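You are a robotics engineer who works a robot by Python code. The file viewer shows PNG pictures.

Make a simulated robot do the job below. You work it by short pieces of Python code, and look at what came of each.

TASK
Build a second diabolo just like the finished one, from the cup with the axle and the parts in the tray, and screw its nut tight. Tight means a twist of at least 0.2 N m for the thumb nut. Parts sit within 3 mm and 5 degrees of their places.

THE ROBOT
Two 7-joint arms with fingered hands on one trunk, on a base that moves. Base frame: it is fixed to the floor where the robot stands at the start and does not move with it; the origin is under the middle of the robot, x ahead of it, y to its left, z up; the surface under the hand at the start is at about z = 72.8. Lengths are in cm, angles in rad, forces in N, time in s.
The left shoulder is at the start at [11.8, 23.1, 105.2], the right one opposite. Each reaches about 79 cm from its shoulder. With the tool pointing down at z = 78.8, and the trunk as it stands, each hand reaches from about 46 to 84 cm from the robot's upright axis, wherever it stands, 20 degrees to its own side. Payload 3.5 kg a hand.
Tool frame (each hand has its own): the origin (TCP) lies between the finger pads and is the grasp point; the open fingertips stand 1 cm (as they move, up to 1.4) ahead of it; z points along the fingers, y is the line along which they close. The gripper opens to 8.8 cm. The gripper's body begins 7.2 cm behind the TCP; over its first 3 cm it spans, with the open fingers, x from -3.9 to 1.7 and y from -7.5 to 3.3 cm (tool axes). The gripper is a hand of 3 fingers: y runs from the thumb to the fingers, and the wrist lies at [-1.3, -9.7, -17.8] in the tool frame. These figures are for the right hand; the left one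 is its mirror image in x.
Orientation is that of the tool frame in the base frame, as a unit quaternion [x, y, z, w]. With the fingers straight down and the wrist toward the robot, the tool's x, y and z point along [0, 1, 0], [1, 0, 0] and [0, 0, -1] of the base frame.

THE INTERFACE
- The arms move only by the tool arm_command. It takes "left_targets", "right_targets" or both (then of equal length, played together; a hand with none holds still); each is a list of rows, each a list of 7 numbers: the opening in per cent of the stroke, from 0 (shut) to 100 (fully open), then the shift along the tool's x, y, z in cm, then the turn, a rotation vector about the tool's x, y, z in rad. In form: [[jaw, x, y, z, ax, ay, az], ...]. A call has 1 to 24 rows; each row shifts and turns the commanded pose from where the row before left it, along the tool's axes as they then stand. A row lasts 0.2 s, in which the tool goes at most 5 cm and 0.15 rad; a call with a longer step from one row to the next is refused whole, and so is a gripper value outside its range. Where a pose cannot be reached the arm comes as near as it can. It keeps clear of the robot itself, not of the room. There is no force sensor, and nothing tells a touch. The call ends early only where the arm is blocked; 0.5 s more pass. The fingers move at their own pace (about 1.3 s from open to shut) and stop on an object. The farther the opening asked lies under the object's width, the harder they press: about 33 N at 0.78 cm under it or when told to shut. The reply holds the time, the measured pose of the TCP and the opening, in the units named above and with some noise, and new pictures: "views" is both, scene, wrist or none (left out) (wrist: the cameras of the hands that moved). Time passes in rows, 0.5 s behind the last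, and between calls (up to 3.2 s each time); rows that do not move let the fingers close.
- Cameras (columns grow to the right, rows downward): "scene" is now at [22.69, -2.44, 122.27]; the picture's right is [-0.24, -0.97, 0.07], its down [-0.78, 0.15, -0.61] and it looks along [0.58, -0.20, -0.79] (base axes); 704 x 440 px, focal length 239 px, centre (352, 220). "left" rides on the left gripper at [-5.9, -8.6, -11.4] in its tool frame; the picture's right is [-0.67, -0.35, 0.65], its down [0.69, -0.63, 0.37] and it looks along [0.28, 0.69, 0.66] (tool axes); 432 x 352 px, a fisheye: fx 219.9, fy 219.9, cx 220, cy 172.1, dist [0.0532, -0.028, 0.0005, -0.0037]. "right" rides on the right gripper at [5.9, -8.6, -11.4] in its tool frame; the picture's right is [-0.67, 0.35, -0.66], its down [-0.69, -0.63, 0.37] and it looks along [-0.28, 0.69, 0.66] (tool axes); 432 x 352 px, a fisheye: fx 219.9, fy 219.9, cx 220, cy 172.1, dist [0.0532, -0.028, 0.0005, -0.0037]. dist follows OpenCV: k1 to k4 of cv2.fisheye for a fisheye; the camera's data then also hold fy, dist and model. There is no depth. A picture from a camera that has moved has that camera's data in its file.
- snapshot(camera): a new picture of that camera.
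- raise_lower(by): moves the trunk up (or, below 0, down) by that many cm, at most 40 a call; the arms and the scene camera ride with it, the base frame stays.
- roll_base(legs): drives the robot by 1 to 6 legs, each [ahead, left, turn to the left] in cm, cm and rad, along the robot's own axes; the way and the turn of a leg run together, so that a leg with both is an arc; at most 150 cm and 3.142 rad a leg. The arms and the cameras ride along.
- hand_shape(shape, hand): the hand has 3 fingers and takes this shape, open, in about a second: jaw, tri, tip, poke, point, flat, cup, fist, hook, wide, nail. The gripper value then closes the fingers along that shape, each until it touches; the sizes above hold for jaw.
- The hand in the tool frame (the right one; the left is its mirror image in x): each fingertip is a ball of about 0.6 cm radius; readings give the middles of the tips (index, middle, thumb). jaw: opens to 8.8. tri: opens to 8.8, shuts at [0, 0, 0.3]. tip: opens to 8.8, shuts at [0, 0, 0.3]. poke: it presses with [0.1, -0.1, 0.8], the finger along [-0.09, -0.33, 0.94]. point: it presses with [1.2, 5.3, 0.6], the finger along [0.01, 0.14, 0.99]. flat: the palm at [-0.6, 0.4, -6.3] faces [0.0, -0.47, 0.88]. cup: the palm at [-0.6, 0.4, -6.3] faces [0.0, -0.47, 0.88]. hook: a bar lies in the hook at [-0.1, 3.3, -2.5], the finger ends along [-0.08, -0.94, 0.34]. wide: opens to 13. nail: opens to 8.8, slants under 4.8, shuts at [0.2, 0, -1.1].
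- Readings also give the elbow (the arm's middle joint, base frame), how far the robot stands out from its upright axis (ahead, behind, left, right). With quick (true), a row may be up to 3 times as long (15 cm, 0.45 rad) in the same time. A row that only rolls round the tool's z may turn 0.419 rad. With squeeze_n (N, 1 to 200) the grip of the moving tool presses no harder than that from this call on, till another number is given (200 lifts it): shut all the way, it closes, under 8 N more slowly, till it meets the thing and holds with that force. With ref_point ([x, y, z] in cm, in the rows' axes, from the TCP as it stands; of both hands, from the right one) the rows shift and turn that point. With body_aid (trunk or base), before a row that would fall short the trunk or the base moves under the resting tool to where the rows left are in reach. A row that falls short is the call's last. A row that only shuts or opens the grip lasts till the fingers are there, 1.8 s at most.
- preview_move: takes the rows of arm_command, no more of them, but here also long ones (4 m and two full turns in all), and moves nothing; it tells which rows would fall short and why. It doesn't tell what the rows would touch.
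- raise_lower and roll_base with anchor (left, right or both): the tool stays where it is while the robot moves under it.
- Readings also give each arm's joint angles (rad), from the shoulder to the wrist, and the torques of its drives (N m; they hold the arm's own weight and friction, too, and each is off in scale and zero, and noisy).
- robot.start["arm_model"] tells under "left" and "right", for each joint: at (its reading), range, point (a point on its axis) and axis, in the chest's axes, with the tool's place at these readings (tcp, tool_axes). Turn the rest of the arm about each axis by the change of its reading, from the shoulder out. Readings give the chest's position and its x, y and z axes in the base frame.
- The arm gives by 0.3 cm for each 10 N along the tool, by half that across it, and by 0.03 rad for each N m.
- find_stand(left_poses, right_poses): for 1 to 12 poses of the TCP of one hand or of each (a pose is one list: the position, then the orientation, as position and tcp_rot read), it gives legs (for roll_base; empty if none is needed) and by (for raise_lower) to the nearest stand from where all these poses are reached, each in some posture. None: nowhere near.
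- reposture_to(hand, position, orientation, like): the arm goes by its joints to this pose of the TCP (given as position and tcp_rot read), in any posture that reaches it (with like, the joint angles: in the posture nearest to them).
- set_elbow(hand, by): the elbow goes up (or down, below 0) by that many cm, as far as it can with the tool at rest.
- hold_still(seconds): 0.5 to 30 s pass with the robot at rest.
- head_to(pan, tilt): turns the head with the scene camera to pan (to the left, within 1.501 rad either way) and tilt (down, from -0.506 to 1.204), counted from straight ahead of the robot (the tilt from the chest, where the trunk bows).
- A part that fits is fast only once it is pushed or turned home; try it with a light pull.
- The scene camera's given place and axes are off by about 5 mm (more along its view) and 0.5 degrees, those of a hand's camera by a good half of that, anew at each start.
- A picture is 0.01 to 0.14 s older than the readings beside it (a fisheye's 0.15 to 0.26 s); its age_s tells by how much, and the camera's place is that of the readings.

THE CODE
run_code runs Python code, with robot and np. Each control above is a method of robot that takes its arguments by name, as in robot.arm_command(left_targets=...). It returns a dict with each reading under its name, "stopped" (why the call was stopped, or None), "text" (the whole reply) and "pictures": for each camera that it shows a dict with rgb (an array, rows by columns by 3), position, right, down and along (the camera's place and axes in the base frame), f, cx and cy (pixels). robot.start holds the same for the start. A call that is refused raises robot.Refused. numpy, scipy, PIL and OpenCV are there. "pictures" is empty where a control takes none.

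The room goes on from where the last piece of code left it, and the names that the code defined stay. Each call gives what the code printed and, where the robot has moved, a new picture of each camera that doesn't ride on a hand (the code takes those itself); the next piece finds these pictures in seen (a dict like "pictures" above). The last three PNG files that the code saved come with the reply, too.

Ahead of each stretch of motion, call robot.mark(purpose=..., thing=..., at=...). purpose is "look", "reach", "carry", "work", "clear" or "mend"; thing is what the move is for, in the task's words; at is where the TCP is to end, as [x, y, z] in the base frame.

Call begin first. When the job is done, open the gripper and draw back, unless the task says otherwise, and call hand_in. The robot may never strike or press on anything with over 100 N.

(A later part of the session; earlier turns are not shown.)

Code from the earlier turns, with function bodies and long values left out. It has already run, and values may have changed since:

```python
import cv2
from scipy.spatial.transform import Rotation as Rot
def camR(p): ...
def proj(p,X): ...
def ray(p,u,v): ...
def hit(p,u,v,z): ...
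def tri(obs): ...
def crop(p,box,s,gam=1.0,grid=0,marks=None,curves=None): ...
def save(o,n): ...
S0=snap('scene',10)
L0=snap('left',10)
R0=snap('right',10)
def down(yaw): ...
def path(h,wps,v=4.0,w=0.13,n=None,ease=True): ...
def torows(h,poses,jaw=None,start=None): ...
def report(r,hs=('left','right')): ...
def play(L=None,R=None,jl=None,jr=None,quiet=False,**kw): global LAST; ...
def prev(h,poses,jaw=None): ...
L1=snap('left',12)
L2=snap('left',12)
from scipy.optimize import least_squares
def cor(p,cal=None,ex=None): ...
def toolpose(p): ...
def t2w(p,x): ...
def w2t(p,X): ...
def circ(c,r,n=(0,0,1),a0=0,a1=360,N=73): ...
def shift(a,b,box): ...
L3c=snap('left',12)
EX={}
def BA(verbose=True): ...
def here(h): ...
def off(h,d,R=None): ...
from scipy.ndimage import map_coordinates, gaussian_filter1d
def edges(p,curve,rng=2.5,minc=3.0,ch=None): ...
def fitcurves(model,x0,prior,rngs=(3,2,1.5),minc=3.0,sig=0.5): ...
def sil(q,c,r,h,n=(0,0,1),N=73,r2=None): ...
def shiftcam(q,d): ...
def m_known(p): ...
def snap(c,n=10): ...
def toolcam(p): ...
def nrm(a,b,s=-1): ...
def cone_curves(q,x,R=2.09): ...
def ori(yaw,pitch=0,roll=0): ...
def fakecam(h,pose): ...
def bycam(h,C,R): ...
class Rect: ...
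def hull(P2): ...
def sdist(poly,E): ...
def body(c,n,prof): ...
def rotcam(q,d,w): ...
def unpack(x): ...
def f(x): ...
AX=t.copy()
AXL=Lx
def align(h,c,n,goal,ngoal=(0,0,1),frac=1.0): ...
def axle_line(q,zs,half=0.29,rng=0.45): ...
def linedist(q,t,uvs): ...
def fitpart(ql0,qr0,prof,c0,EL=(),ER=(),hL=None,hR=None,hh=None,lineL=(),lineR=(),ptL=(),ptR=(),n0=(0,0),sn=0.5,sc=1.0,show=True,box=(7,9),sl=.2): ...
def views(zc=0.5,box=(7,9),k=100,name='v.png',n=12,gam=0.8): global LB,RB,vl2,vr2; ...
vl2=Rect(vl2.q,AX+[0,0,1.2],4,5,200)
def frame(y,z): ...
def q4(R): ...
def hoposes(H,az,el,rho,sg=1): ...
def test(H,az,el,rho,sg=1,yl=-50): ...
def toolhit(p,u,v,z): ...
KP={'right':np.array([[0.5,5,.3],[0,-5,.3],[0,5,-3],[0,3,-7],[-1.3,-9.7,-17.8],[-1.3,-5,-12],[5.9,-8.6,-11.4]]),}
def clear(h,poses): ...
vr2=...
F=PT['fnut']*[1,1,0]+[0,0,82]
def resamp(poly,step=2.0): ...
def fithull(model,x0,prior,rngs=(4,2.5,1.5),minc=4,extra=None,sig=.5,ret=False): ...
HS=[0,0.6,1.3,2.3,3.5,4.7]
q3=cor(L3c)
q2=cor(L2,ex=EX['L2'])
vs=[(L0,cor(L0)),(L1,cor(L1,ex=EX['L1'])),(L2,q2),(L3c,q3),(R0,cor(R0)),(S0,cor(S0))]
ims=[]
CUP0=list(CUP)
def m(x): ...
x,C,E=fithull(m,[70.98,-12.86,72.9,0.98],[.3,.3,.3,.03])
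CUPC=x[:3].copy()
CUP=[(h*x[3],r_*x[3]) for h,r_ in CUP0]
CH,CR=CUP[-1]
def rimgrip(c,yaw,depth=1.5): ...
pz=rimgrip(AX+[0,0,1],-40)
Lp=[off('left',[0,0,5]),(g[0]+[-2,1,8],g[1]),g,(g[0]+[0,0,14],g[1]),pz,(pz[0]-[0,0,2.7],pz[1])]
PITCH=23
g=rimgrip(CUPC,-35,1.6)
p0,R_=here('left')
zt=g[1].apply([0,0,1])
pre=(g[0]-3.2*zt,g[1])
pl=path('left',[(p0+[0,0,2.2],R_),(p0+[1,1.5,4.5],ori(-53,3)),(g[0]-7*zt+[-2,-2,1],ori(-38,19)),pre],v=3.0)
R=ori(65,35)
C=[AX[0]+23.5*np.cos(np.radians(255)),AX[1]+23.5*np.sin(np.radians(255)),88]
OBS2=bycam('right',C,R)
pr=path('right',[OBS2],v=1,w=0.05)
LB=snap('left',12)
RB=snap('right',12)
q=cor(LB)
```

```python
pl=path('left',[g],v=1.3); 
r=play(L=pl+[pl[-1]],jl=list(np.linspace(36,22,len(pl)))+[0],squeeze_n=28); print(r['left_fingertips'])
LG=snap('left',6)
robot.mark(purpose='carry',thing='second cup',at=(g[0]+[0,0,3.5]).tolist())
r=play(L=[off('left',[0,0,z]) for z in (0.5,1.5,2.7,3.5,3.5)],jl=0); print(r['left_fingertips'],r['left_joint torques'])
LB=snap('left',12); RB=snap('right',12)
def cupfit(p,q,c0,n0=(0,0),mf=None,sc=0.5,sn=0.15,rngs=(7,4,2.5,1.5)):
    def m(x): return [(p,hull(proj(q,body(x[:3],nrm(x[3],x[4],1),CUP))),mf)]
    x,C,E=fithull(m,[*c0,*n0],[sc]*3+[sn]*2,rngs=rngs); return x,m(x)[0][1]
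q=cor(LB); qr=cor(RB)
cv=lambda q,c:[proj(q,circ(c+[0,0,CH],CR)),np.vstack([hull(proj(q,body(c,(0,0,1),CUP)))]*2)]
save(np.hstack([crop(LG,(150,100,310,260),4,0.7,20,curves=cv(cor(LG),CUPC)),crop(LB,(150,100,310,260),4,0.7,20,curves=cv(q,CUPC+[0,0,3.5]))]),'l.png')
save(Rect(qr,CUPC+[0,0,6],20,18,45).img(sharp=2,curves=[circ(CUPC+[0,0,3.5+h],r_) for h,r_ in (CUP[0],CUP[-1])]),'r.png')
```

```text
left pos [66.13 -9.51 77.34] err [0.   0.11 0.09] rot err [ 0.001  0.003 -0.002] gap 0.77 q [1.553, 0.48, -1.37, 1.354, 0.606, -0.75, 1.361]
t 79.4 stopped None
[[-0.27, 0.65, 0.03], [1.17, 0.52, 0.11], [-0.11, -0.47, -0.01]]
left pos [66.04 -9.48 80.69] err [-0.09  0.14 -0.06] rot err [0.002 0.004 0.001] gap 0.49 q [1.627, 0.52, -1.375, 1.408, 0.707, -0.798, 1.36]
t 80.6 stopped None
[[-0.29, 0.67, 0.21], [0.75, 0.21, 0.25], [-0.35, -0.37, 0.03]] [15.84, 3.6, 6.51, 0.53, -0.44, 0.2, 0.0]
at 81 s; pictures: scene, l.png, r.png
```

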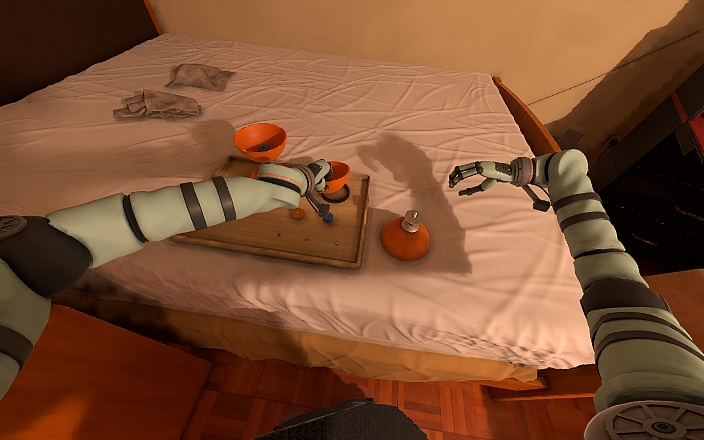

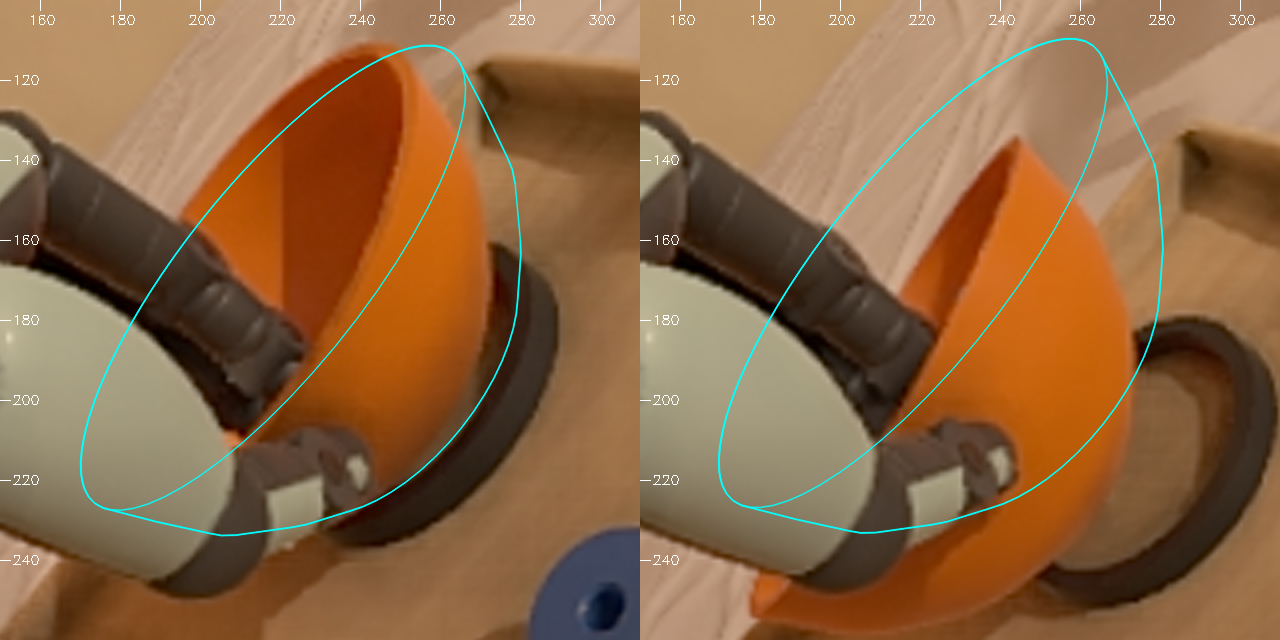

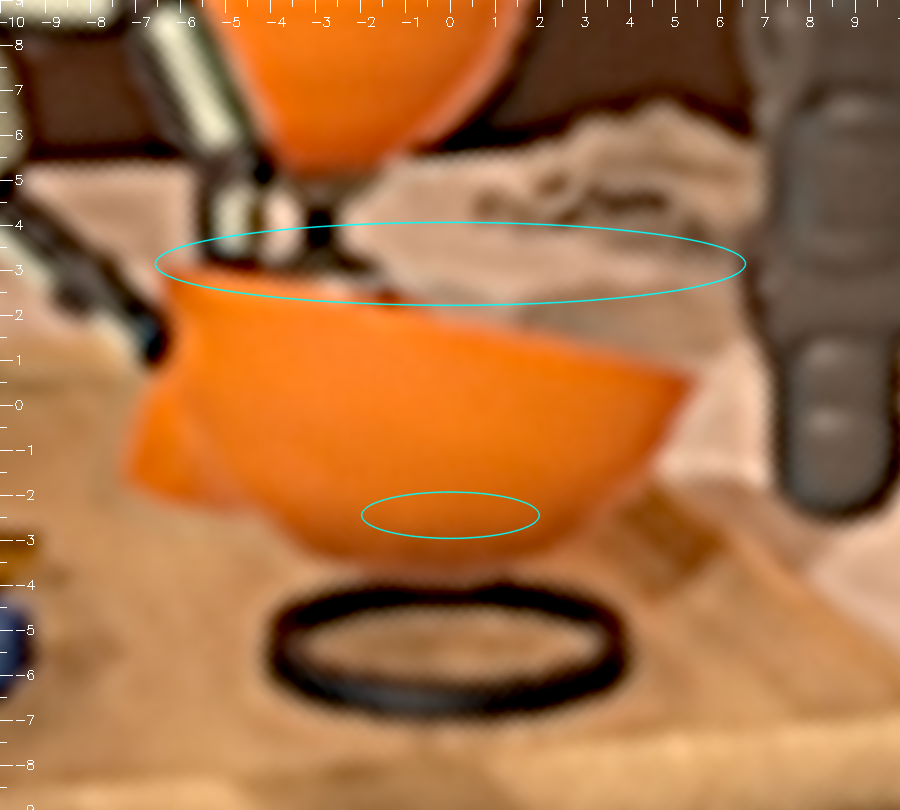

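```python
def orange(p):
    im=p['rgb']; return (im[...,0]-im[...,2])/(im.sum(-1)+10)
def outline(p,poly,rng=8,thr=None,mf=None):
    """edge points of the orange blob near poly"""
    c=resamp(poly); e,n,ok=edges(p,c,rng,4)
    o=orange(p); s=lambda X: map_coordinates(o,[X[:,1],X[:,0]],order=1,mode='nearest')
    cen=poly.mean(0); n=n*np.sign(((e-cen)*n).sum(1))[:,None]
    return e[ok&(s(e-2.5*n)>0.52)&(s(e+2.5*n)<0.45)]
vq=Rect(qr,CUPC+[0,0,6],20,18,45)
ER=[vq.px(*a) for a in [(165,262),(260,272),(400,305),(550,340),(690,376),(670,440),(620,510),(560,552),(450,570),(340,562),(185,380)]]
EL=[((a-640)/4+150,b/4+100) for a,b in [(1018,137),(960,205),(905,295),(1060,190),(1105,265),(1133,360),(1128,440),(1100,510),(1030,585),(930,627),(850,630),(755,612)]]
def f(x):
    B=body(x[:3],nrm(x[3],x[4],1),CUP)
    return np.r_[sdist(hull(proj(q,B)),EL)/.7,sdist(hull(proj(shiftcam(qr,x[5:8]),B)),ER)/1,x[5:8]/.3]
s=least_squares(f,np.r_[CUPC+[0,0,2.5],0.2,0,0,0,0]); x=s.x; print(x.round(3),f(x).round(1))
c=x[:3]; n=nrm(x[3],x[4],1); print('tilt',np.degrees(np.arccos(n[2])))
t_,T_=toolpose(LB); ct=T_.inv().apply(c-t_); nt=T_.inv().apply(n); print('tool',ct,nt,'was',g[1].inv().apply(CUPC-g[0]),g[1].inv().apply([0,0,1]))
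save(np.hstack([crop(LB,(150,100,310,260),4,0.7,20,curves=[proj(q,circ(c+CH*n,CR,n)),np.vstack([hull(proj(q,body(c,n,CUP)))]*2)],marks=proj(q,t2w(LB,LB['tips']))),Rect(shiftcam(qr,x[5:8]),CUPC+[0,0,6],20,16,40).img(sharp=2,curves=[circ(c+h*n,r_,n) for h,r_ in (CUP[0],CUP[-1])],marks=t2w(LB,LB['tips']))]),'l.png')
for tp in LB['tips']:
    d=tp-ct; h=d@nt; rr=np.linalg.norm(d-h*nt); print(round(h,2),round(rr,2),round(rr-np.interp(h,*np.array(CUP).T),2))
```

```text
[ 70.622 -11.245  74.699   0.316   0.077   0.133  -0.251   0.092] [ 1.5  0.  -0.1 -0.5 -1.3  0.  -0.4 -0.6  1.8  0.6 -1.3 -0.4  0.4 -0.  -0.8 -1.  -0.6 -0.5  0.1 -0.1 -1.7 -0.2 -0.6  0.4 -0.8  0.3]
tilt 18.014930474402014
tool [1.05587796 1.87727292 7.37946977] [ 0.23229996  0.55620433 -0.79791821] was [0.1        3.64903673 6.40964944] [ 0.          0.39073113 -0.92050485]
4.74 5.68 -0.41
4.69 5.63 -0.44
4.29 6.53 0.59
at 81 s; pictures: l.png
```

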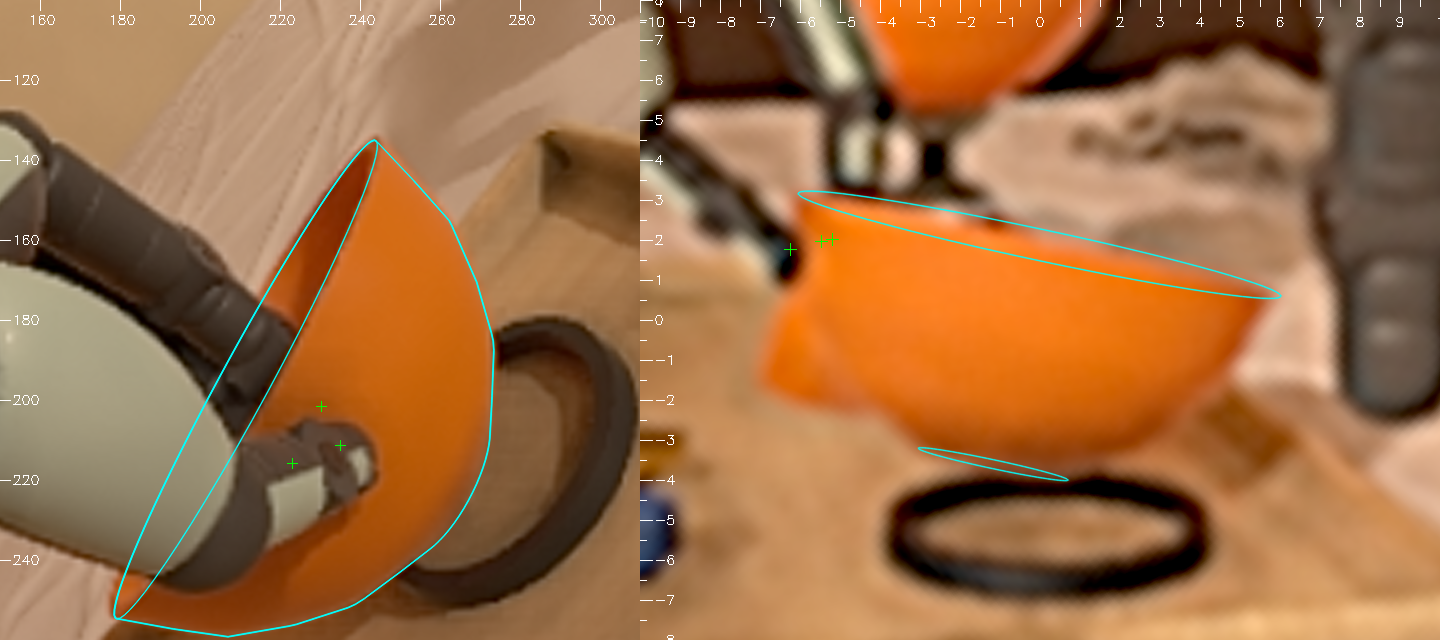

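```python
pose=align('left',c,n,np.array([69.5,-13.5,79.5])); print(pose[0],pose[1].apply([0,0,1]),pose[0]+pose[1].apply(KP['left']))
pl=path('left',[pose],v=1.5,w=0.08)
print(prev('left',pl+[(pose[0]+(AX+[0,0,1]-[69.5,-13.5,79.5]),pose[1]),(pose[0]+(AX-[0,0,1.7]-[69.5,-13.5,79.5]),pose[1])])['text'])
LP=LB
robot.mark(purpose='carry',thing='second cup',at=pose[0].tolist())
r=play(L=pl,jl=0); print(r['left_fingertips'])
LB=snap('left',12); RB=snap('right',12); qt=toolcam(LB)
cvs=[proj(qt,circ(ct+CH*nt,CR,nt)),np.vstack([hull(proj(qt,body(ct,nt,CUP)))]*2)]
save(np.hstack([crop(p_,(150,100,310,270),4,0.7,20,curves=cvs) for p_ in (LP,LB)]),'l.png')
save(Rect(cor(RB),[69.5,-13.5,82],20,16,45).img(sharp=2),'r.png')
```

```text
[ 63.37822452 -12.26936567  84.02679659] [ 0.58440419 -0.15988953 -0.79555458] [[ 66.32285655 -15.54030225  86.4701787 ]
 [ 60.51532919  -9.49959402  80.98998983]
 [ 64.66322854 -14.60743558  89.21160071]
 [ 61.11032516 -12.84078204  91.27456286]
 [ 47.78084491  -2.90331813  93.06111466]
 [ 54.02631279  -6.47935162  91.07715009]
 [ 48.31719566 -10.381843    86.91343268]]
every row is in reach
left fingertips at the last pose, as now bent (base frame): [[46.0, -27.0, 86.1], [46.4, -25.8, 86.0], [45.2, -26.3, 85.7]]
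left pos [ 63.31 -12.1   84.08] err [-0.07  0.17  0.05] rot err [0.002 0.001 0.001] gap 0.45 q [1.573, 0.461, -1.335, 1.585, 0.363, -1.105, 1.524]
t 82.1 stopped None
[[-0.54, 0.69, 0.22], [0.85, 0.3, 0.3], [-0.18, -0.31, 0.03]]
at 82 s; pictures: scene, l.png, r.png
```

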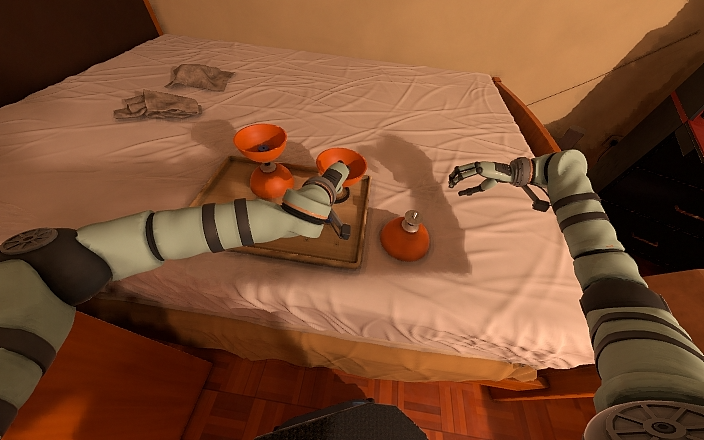

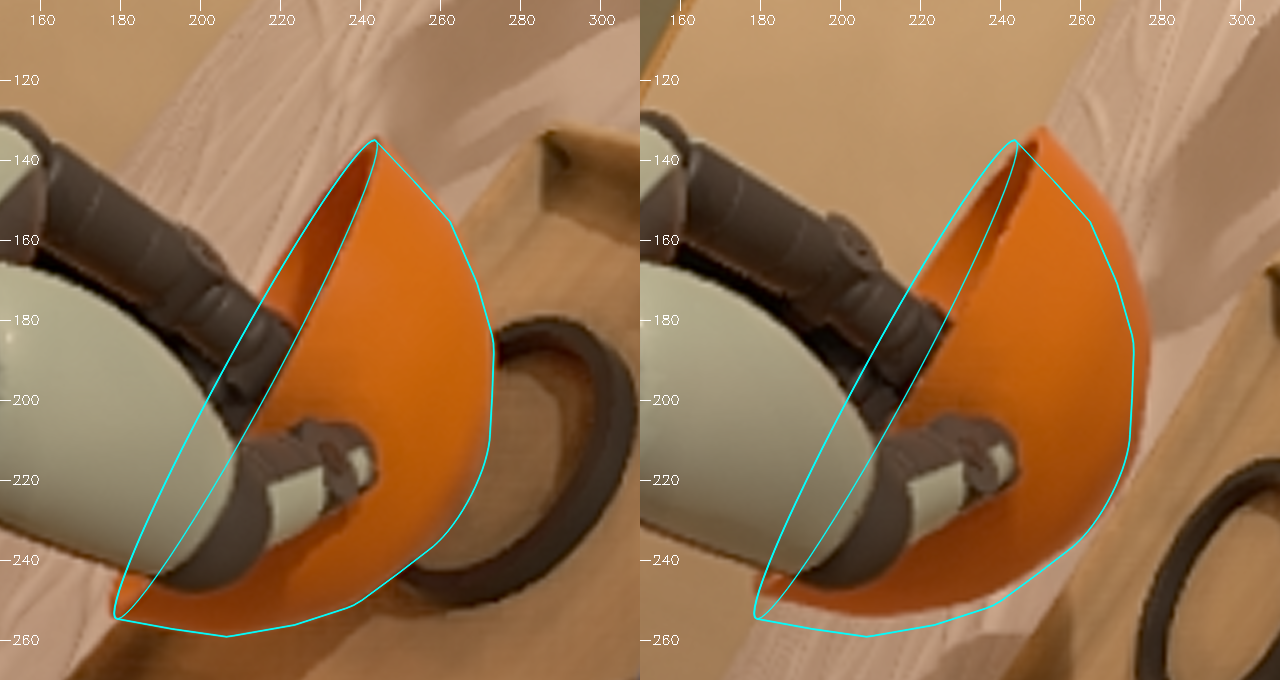

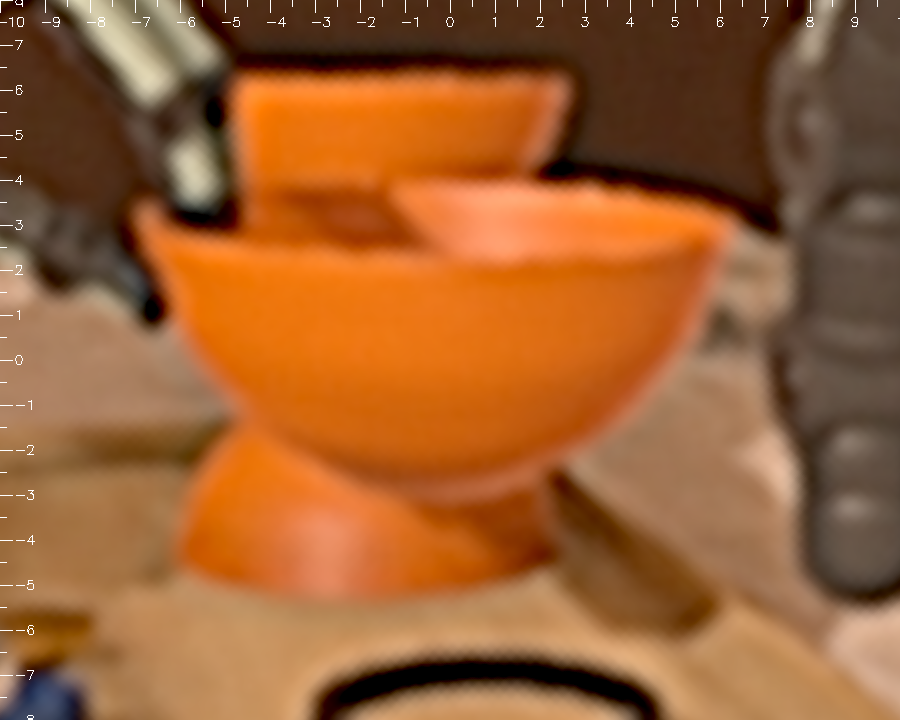

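```python
def notfinger(c): return ~(((c[:,0]<226)&(c[:,1]<250)&(c[:,1]>160)))
def m(x):
    return [(LB,hull(proj(qt,body(x[:3],nrm(x[3],x[4],-1),CUP))),notfinger)]
x,C,E=fithull(m,[*(ct+[-0.5,0,0]),-nt[0]/nt[2]-0.03,-nt[1]/nt[2]],[.4]*3+[.1]*2,rngs=(6,4,2.5,1.5)); print(x.round(3),C.round(3))
ct=x[:3]; nt=nrm(x[3],x[4],-1)
save(crop(LB,(150,100,310,270),4,0.7,20,curves=[proj(qt,circ(ct+CH*nt,CR,nt)),np.vstack([m(x)[0][1]]*2)]),'f.png')
p0,R_=here('left'); c=p0+R_.apply(ct); n=R_.apply(nt); print(c,n)
goal=AX+[-0.1,0,1.6]
pose=align('left',c,n,goal)
dR=Rot.from_euler('z',-8,degrees=True); pose=(goal+dR.apply(pose[0]-goal),dR*pose[1])
pl=path('left',[(p0+[-3,-2.5,4.5],R_),(pose[0]+[4,3.2,1.0],pose[1]),pose],v=2.4,w=0.08); print(len(pl),prev('left',pl+[(pose[0]-[0,0,3.3],pose[1])])['text'][:60])
print([np.round(t_+T_.apply(ct),1).tolist() for t_,T_ in pl])
if abs(n[2])>0.98:
    robot.mark(purpose='carry',thing='second cup',at=pose[0].tolist())
    r=play(L=pl+[pl[-1]]*2,jl=0); print(r['left_fingertips'])
    XL=np.zeros(6); XR=np.zeros(6)
    views(0,(17,20),50,gam=0.8)
```

```text
n [117] med 0.13
[0.779 1.827 7.308 0.22  0.722] [0.039 0.044 0.066 0.009 0.01 ]
[ 69.17873616 -13.83613882  79.41599939] [-0.02181171 -0.05507606  0.9982439 ]
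11 every row is in reach
left fingertips at the last pose, as n
[[68.6, -14.3, 80.7], [67.5, -15.3, 82.7], [66.1, -16.4, 83.9], [64.5, -17.8, 84.5], [62.5, -19.3, 85.0], [60.4, -20.8, 85.4], [58.3, -22.4, 85.6], [56.2, -24.1, 85.7], [54.3, -25.5, 85.6], [52.5, -27.0, 85.0], [51.7, -27.6, 84.7]]
left pos [ 46.31 -24.9   89.44] err [-0.03  0.14  0.07] rot err [-0.001  0.002 -0.001] gap 0.45 q [1.639, 0.119, -1.265, 1.758, 0.539, -1.566, 1.658]
t 84.7 stopped None
[[-0.6, 0.54, 0.11], [0.8, 0.45, 0.38], [0.0, -0.44, 0.1]]
at 85 s; pictures: scene, f.png, l.png, r.png
```

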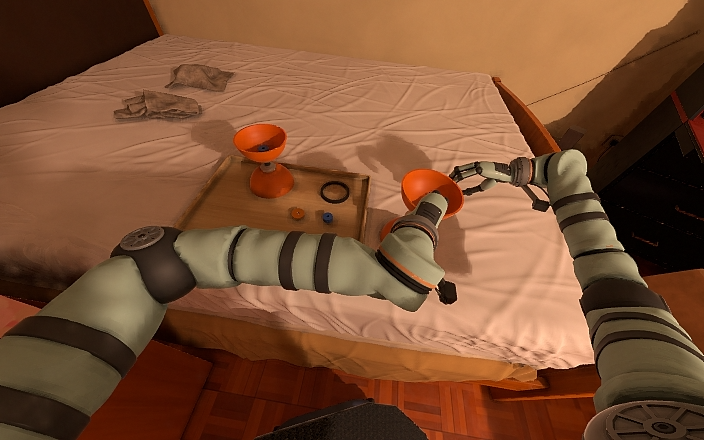

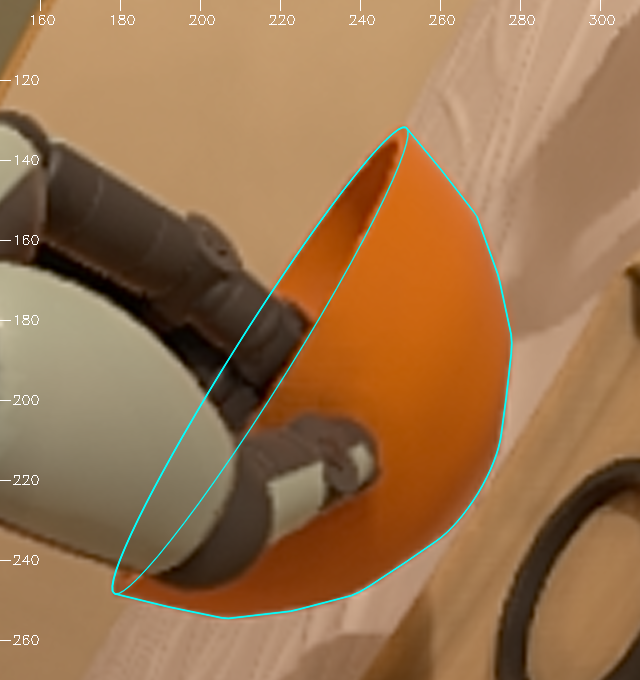

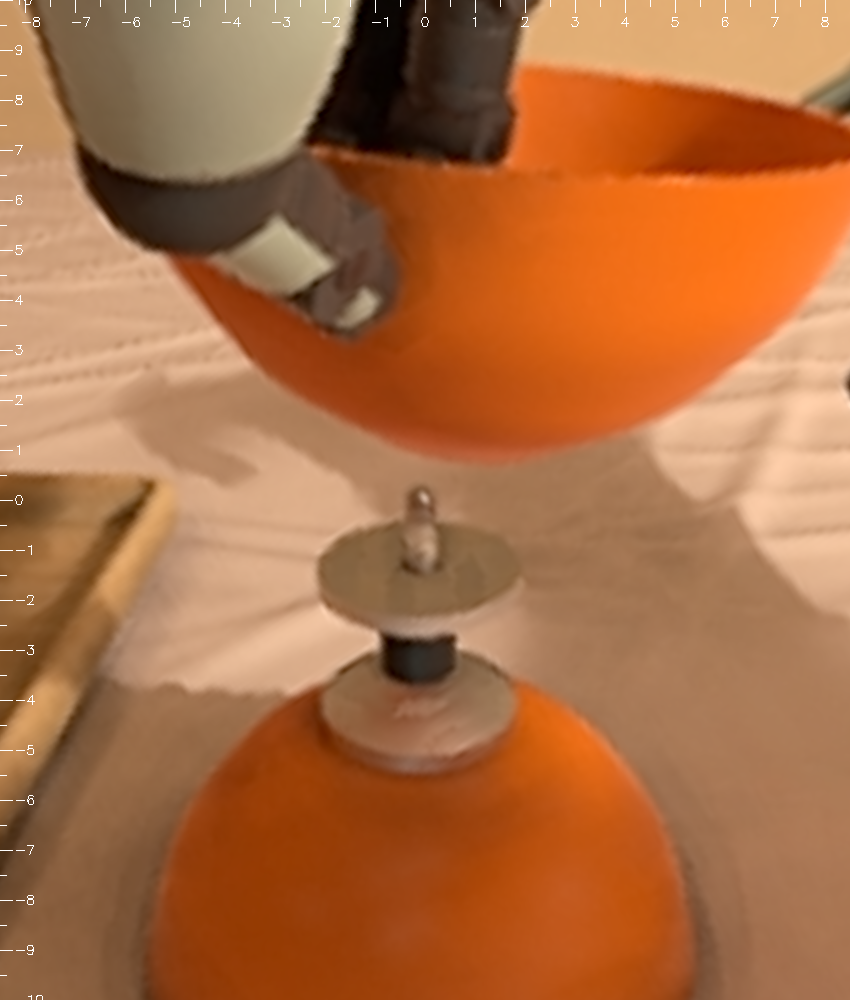

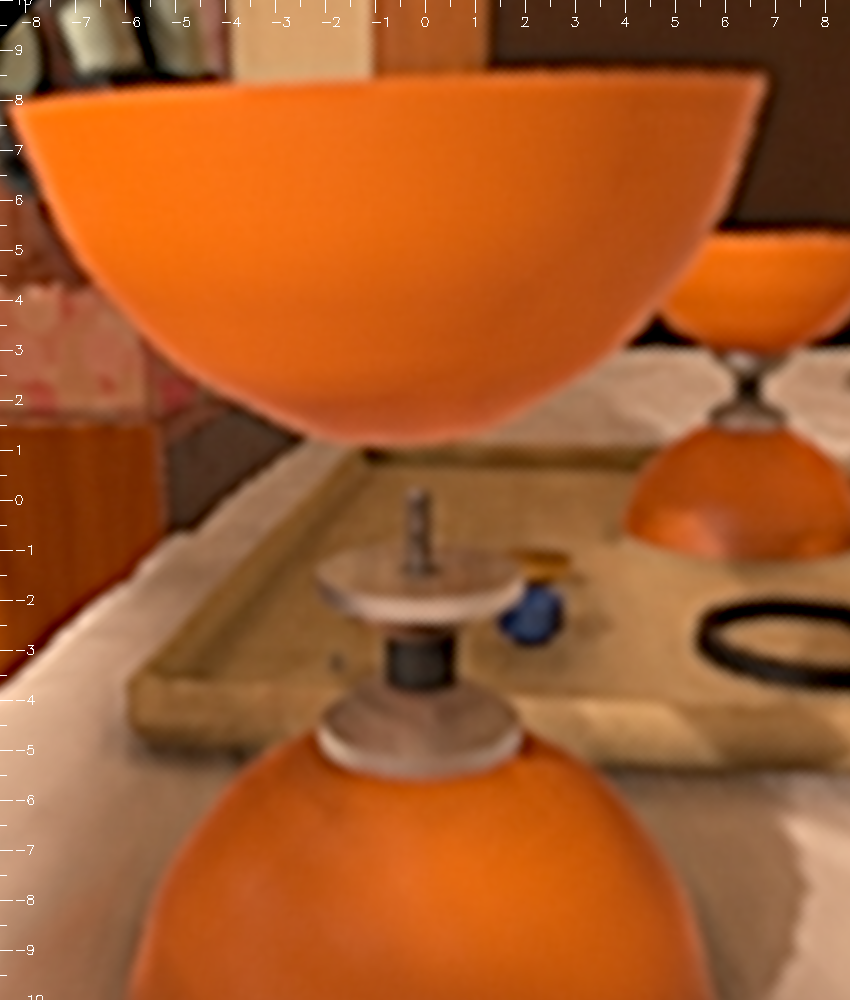

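```python
STK=dict(cupTop=AX[2]-AXL)
def cupaxle(x0,name='fit.png',rngs=(6,4,2.5,1.5),lowc=True,mask=None):
    ql0,qr0=cor(LB),cor(RB); z0=AX[2]-AXL
    def un(x): return x[:3],nrm(x[3],x[4],1),shiftcam(ql0,x[5:8]),shiftcam(qr0,x[8:11])
    low=body([AX[0],AX[1],z0],(0,0,-1),CUP); c2=body([AX[0],AX[1],z0+2.35],(0,0,1),[(0.8,2.09),(1.2,2.09)])
    def m(x):
        c,n,ql,qr=un(x); B=body(c,n,CUP); o=[(LB,hull(proj(ql,B)),mask or notfinger),(RB,hull(proj(qr,B)),None)]
        for p,q in ((LB,ql),(RB,qr)):
            t_=proj(q,[AX[0],AX[1],z0])[0]; o.append((p,hull(proj(q,low)),lambda c,t_=t_: np.linalg.norm(c-t_,axis=1)>26))
            if lowc: o.append((p,hull(proj(q,c2)),None))
        return o
    x,C,E=fithull(m,x0,[.5]*3+[.1]*2+[.2]*6,rngs=rngs); c,n,ql,qr=un(x)
    print('c-AX',(c-AX).round(3),C[:3].round(3),'n',n.round(3),'cams',x[5:].round(2))
    cv=[circ(c+h*n,r_,n) for h,r_ in (CUP[0],CUP[-1])]+[circ(c,.35,n),circ(AX,.3),circ([AX[0],AX[1],z0+3.55],2.09),circ([AX[0],AX[1],z0+3.55],.3)]
    ims=[]
    for q,p,es in ((ql,LB,[e for e,(pp,_,_) in zip(E,m(x)) if pp is LB]),(qr,RB,[e for e,(pp,_,_) in zip(E,m(x)) if pp is RB])):
        v=Rect(q,AX+[0,0,1],16,18,48); im=v.img(curves=cv,sharp=1 if p is RB else 0)
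        for e in np.concatenate(es):
            xy=v.xy(q['position']+ray(q,*e))[0]; cv2.circle(im,(int(xy[0]),int(xy[1])),1,(0,255,0),-1)
        ims.append(im)
    save(np.hstack(ims),name); return x,c,n,ql,qr
ql,qr=cor(LB),cor(RB)
d0=vl2.r*1.2; 
A=np.array([vl2.r[:2],vr2.r[:2]]); dxy=np.linalg.solve(A,[1.25,-0.6]); print(dxy)
nxy=np.linalg.solve(A,[0.05,-0.04])
x,c,n,ql,qr=cupaxle(np.r_[AX+[dxy[0],dxy[1],1.3],nxy,np.zeros(6)],rngs=(8,5,3,2,1.5))
```

```text
[-0.90134616 -1.00835509]
n [104, 162, 125, 50, 125, 43] med 0.25
c-AX [-0.517 -0.772  1.584] [0.018 0.021 0.013] n [-0.051 -0.054  0.997] cams [ 0.16 -0.18 -0.3   0.11 -0.11 -0.16]
at 85 s; pictures: fit.png
```

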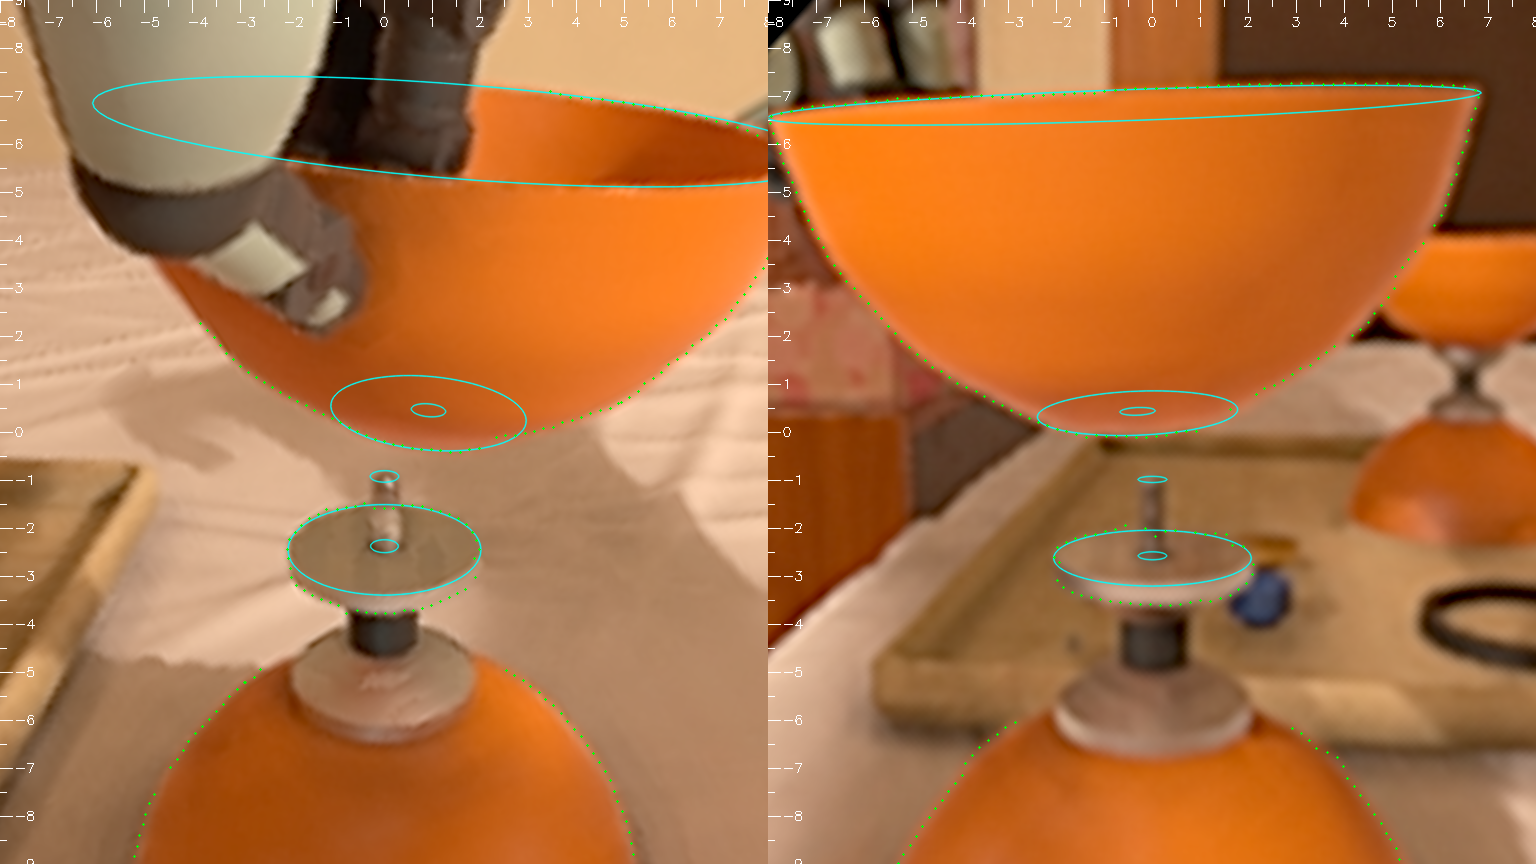

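```python
pose=align('left',c,n,AX+[0,0,0.45])
pl=path('left',[pose],v=0.7,w=0.04); print(len(pl))
r=play(L=pl+[pl[-1]]*2,jl=0); print(r['left_fingertips'])
LB=snap('left',12); RB=snap('right',12)
x,c,n,ql,qr=cupaxle(np.r_[AX+[0,0,.45],0,0,x[5:]],rngs=(5,3,2,1.5))
```

```text
4
left pos [ 47.01 -23.91  88.41] err [-0.08  0.1   0.12] rot err [ 0.001  0.005 -0.001] gap 0.44 q [1.59, 0.164, -1.264, 1.782, 0.496, -1.496, 1.684]
t 86.0 stopped None
[[-0.6, 0.54, 0.11], [0.91, 0.35, 0.45], [-0.09, -0.55, 0.1]]
n [104, 158, 129, 49, 125, 44] med 0.25
c-AX [0.008 0.053 0.466] [0.018 0.019 0.012] n [-0.006  0.     1.   ] cams [ 0.02 -0.26 -0.12  0.11 -0.08 -0.16]
at 86 s; pictures: scene, fit.png
```

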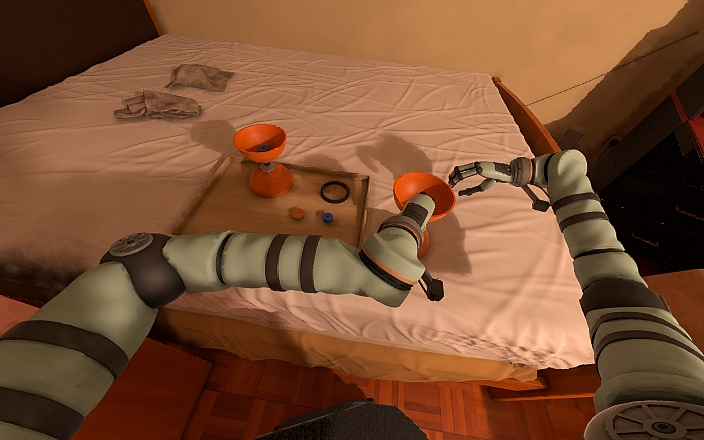

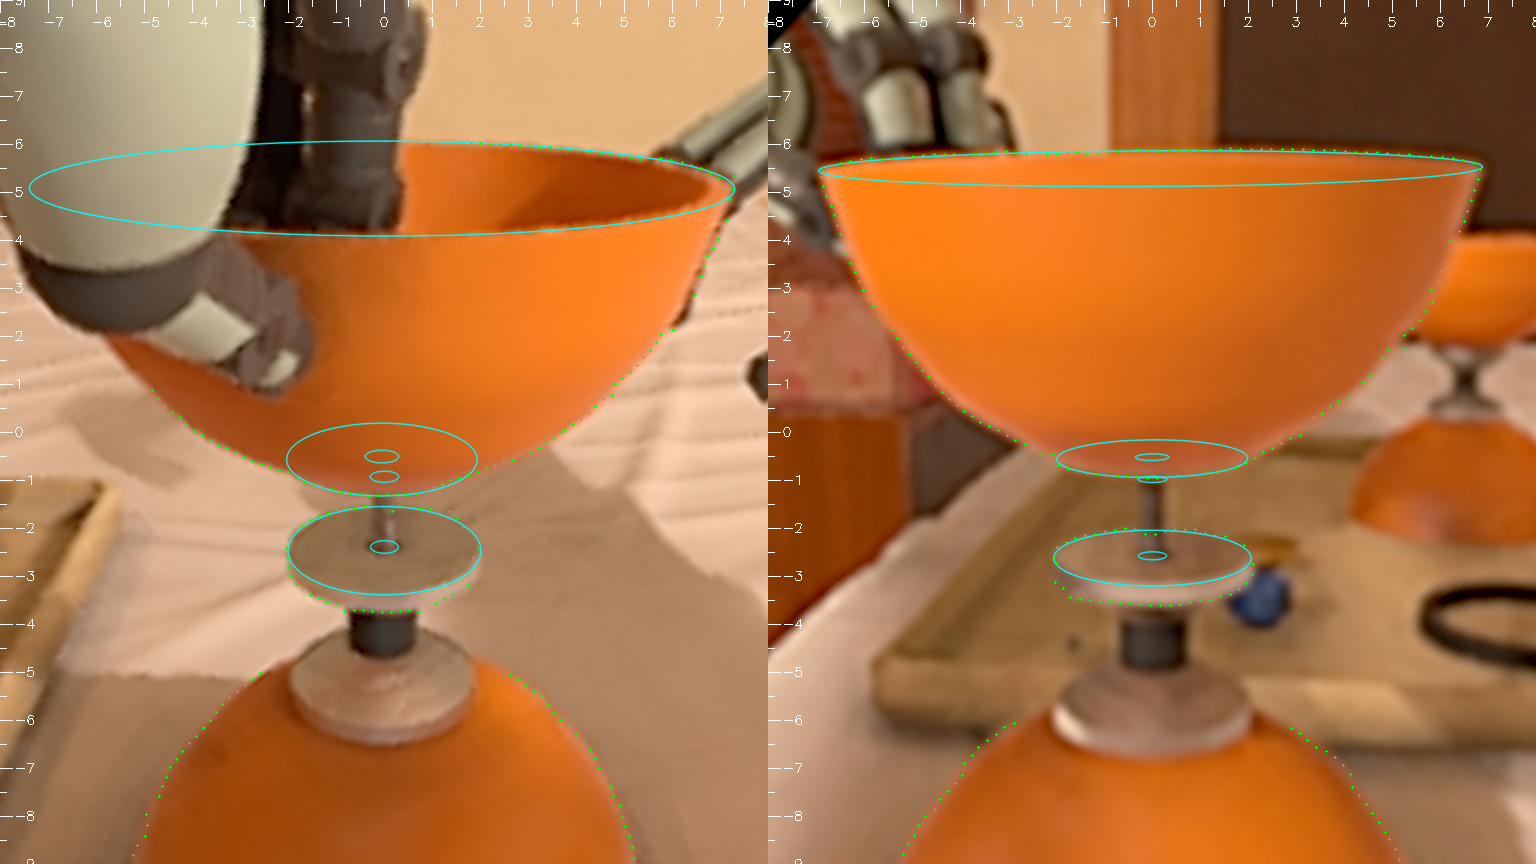

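```python
d=np.array([-0.008,-0.05,0])
pl=[off('left',d+[0,0,-z]) for z in (0.25,0.5,0.75,1.0,1.3,1.3,1.3)]
r=play(L=pl,jl=0); print(r['left_fingertips'])
LB=snap('left',12); RB=snap('right',12)
x,c,n,ql,qr=cupaxle(np.r_[AX+[0,0,-.83],0,0,x[5:]],rngs=(7,4,2,1.5),lowc=False)
```

```text
left pos [ 47.03 -23.9   86.95] err [-0.05  0.16 -0.04] rot err [ 0.     0.005 -0.   ] gap 0.44 q [1.583, 0.164, -1.299, 1.773, 0.466, -1.48, 1.71]
t 87.5 stopped None
[[-0.6, 0.54, 0.11], [0.91, 0.35, 0.45], [-0.09, -0.55, 0.1]]
n [106, 158, 134, 126] med 0.25
c-AX [ 0.016  0.105 -0.772] [0.022 0.027 0.018] n [-0.015 -0.005  1.   ] cams [ 0.03 -0.15 -0.08  0.1  -0.15 -0.08]
at 88 s; pictures: scene, fit.png
```

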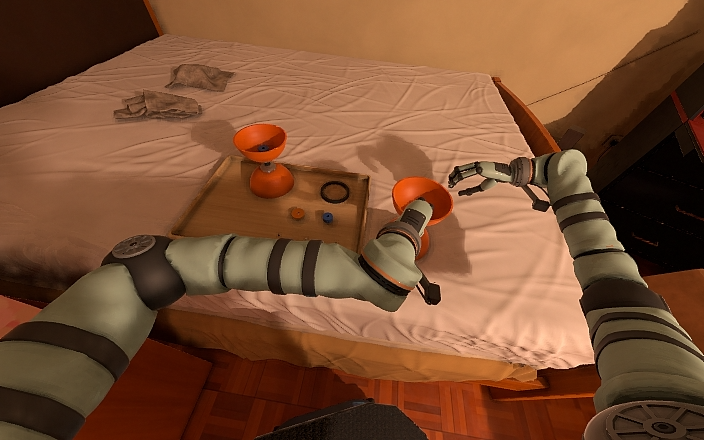

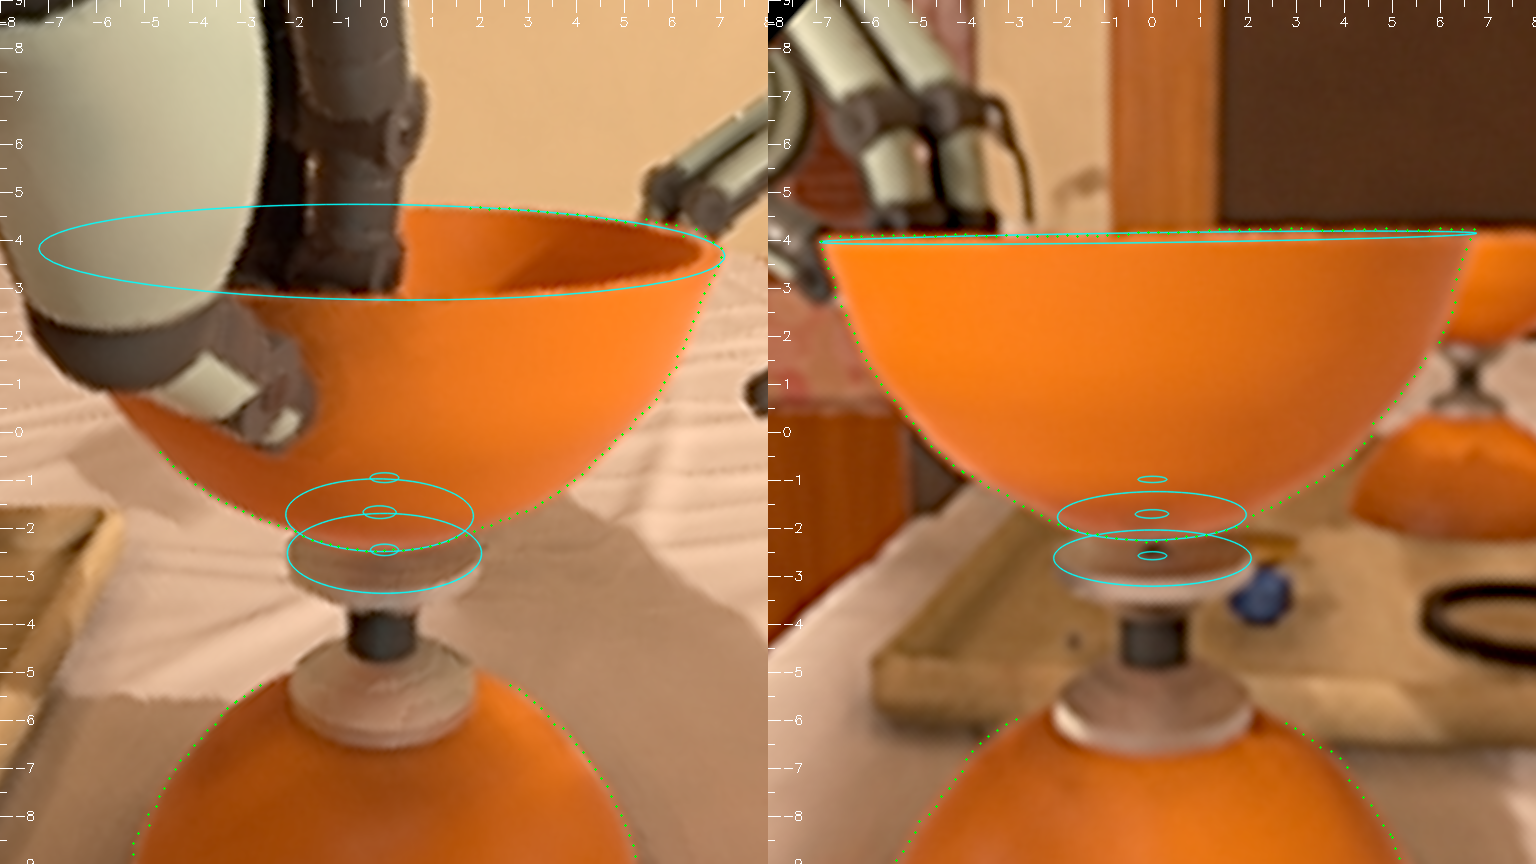

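```python
pl=[off('left',[0,-0.03,-z]) for z in (0.35,0.7,0.9)]
robot.mark(purpose='carry',thing='second cup',at=pl[-1][0].tolist())
r=play(L=pl+[pl[-1]],jl=0); print(r['left_fingertips'])
LB=snap('left',12); RB=snap('right',12)
x,c,n,ql,qr=cupaxle(np.r_[AX+[0,0,-1.66],0,0,x[5:]],rngs=(5,3,2,1.5),lowc=False)
for yaw,pitch,az,d,z in ((30,0,250,14,101),(35,0,250,15,102),(25,5,245,15,102),(20,0,240,15,103),(30,-5,250,15,102)):
    R=ori(yaw,pitch); C=[AX[0]+d*np.cos(np.radians(az)),AX[1]+d*np.sin(np.radians(az)),z]
    pose=bycam('right',C,R); q=fakecam('right',pose)
    tips=pose[0]+R.apply(KP['right']*[[1,.4,1],[1,.4,1],[1,.7,1]]+[[1,1,1]]*4 if False else KP['right']*np.array([[1,.4,1],[1,.4,1],[1,.7,1]]+[[1,1,1]]*4)); print(yaw,pitch,pose[0].round(1),proj(q,AX).round(),np.hypot(*(tips[:,:2]-AX[:2]).T).round(1),tips[:,2].round(0),prev('right',path('right',[pose]))['text'][:22])
```

```text
left pos [ 46.85 -23.9   86.2 ] err [-0.23  0.19  0.11] rot err [ 0.     0.005 -0.   ] gap 0.45 q [1.567, 0.159, -1.312, 1.761, 0.44, -1.468, 1.714]
t 88.7 stopped None
[[-0.6, 0.54, 0.11], [0.91, 0.35, 0.45], [-0.09, -0.55, 0.1]]
n [105, 133, 134, 124] med 0.26
c-AX [ 0.096  0.039 -1.593] [0.026 0.026 0.016] n [-0.031 -0.003  1.   ] cams [ 0.1  -0.16 -0.03  0.09 -0.21 -0.02]
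30 0 [ 57.4 -41.6  89.6] [[ 64. 104.]] [14.4 15.5 15.  14.9 20.1 17.7 14. ] [ 89.  89.  93.  97. 107. 102. 101.] every row is in reach

35 0 [ 57.1 -41.6  90.6] [[ 77. 105.]] [14.1 15.6 14.5 14.5 20.7 18.  15. ] [ 90.  90.  94.  98. 108. 103. 102.] every row is in reach

25 5 [ 56.6 -42.5  91.4] [[ 51. 116.]] [15.  16.  15.6 15.5 21.4 18.6 15. ] [ 91.  91.  95.  99. 108. 103. 102.] every row is in reach

20 0 [ 54.4 -43.2  91.6] [[ 64. 108.]] [15.1 16.3 15.6 15.5 21.  18.6 15. ] [ 91.  91.  95.  99. 109. 104. 103.] every row is in reach

30 -5 [ 56.2 -43.1  89.9] [[79. 88.]] [15.2 16.6 15.5 15.5 20.7 18.6 15. ] [ 89.  90.  93.  97. 108. 102. 102.] every row is in reach
at 89 s; pictures: scene, fit.png
```

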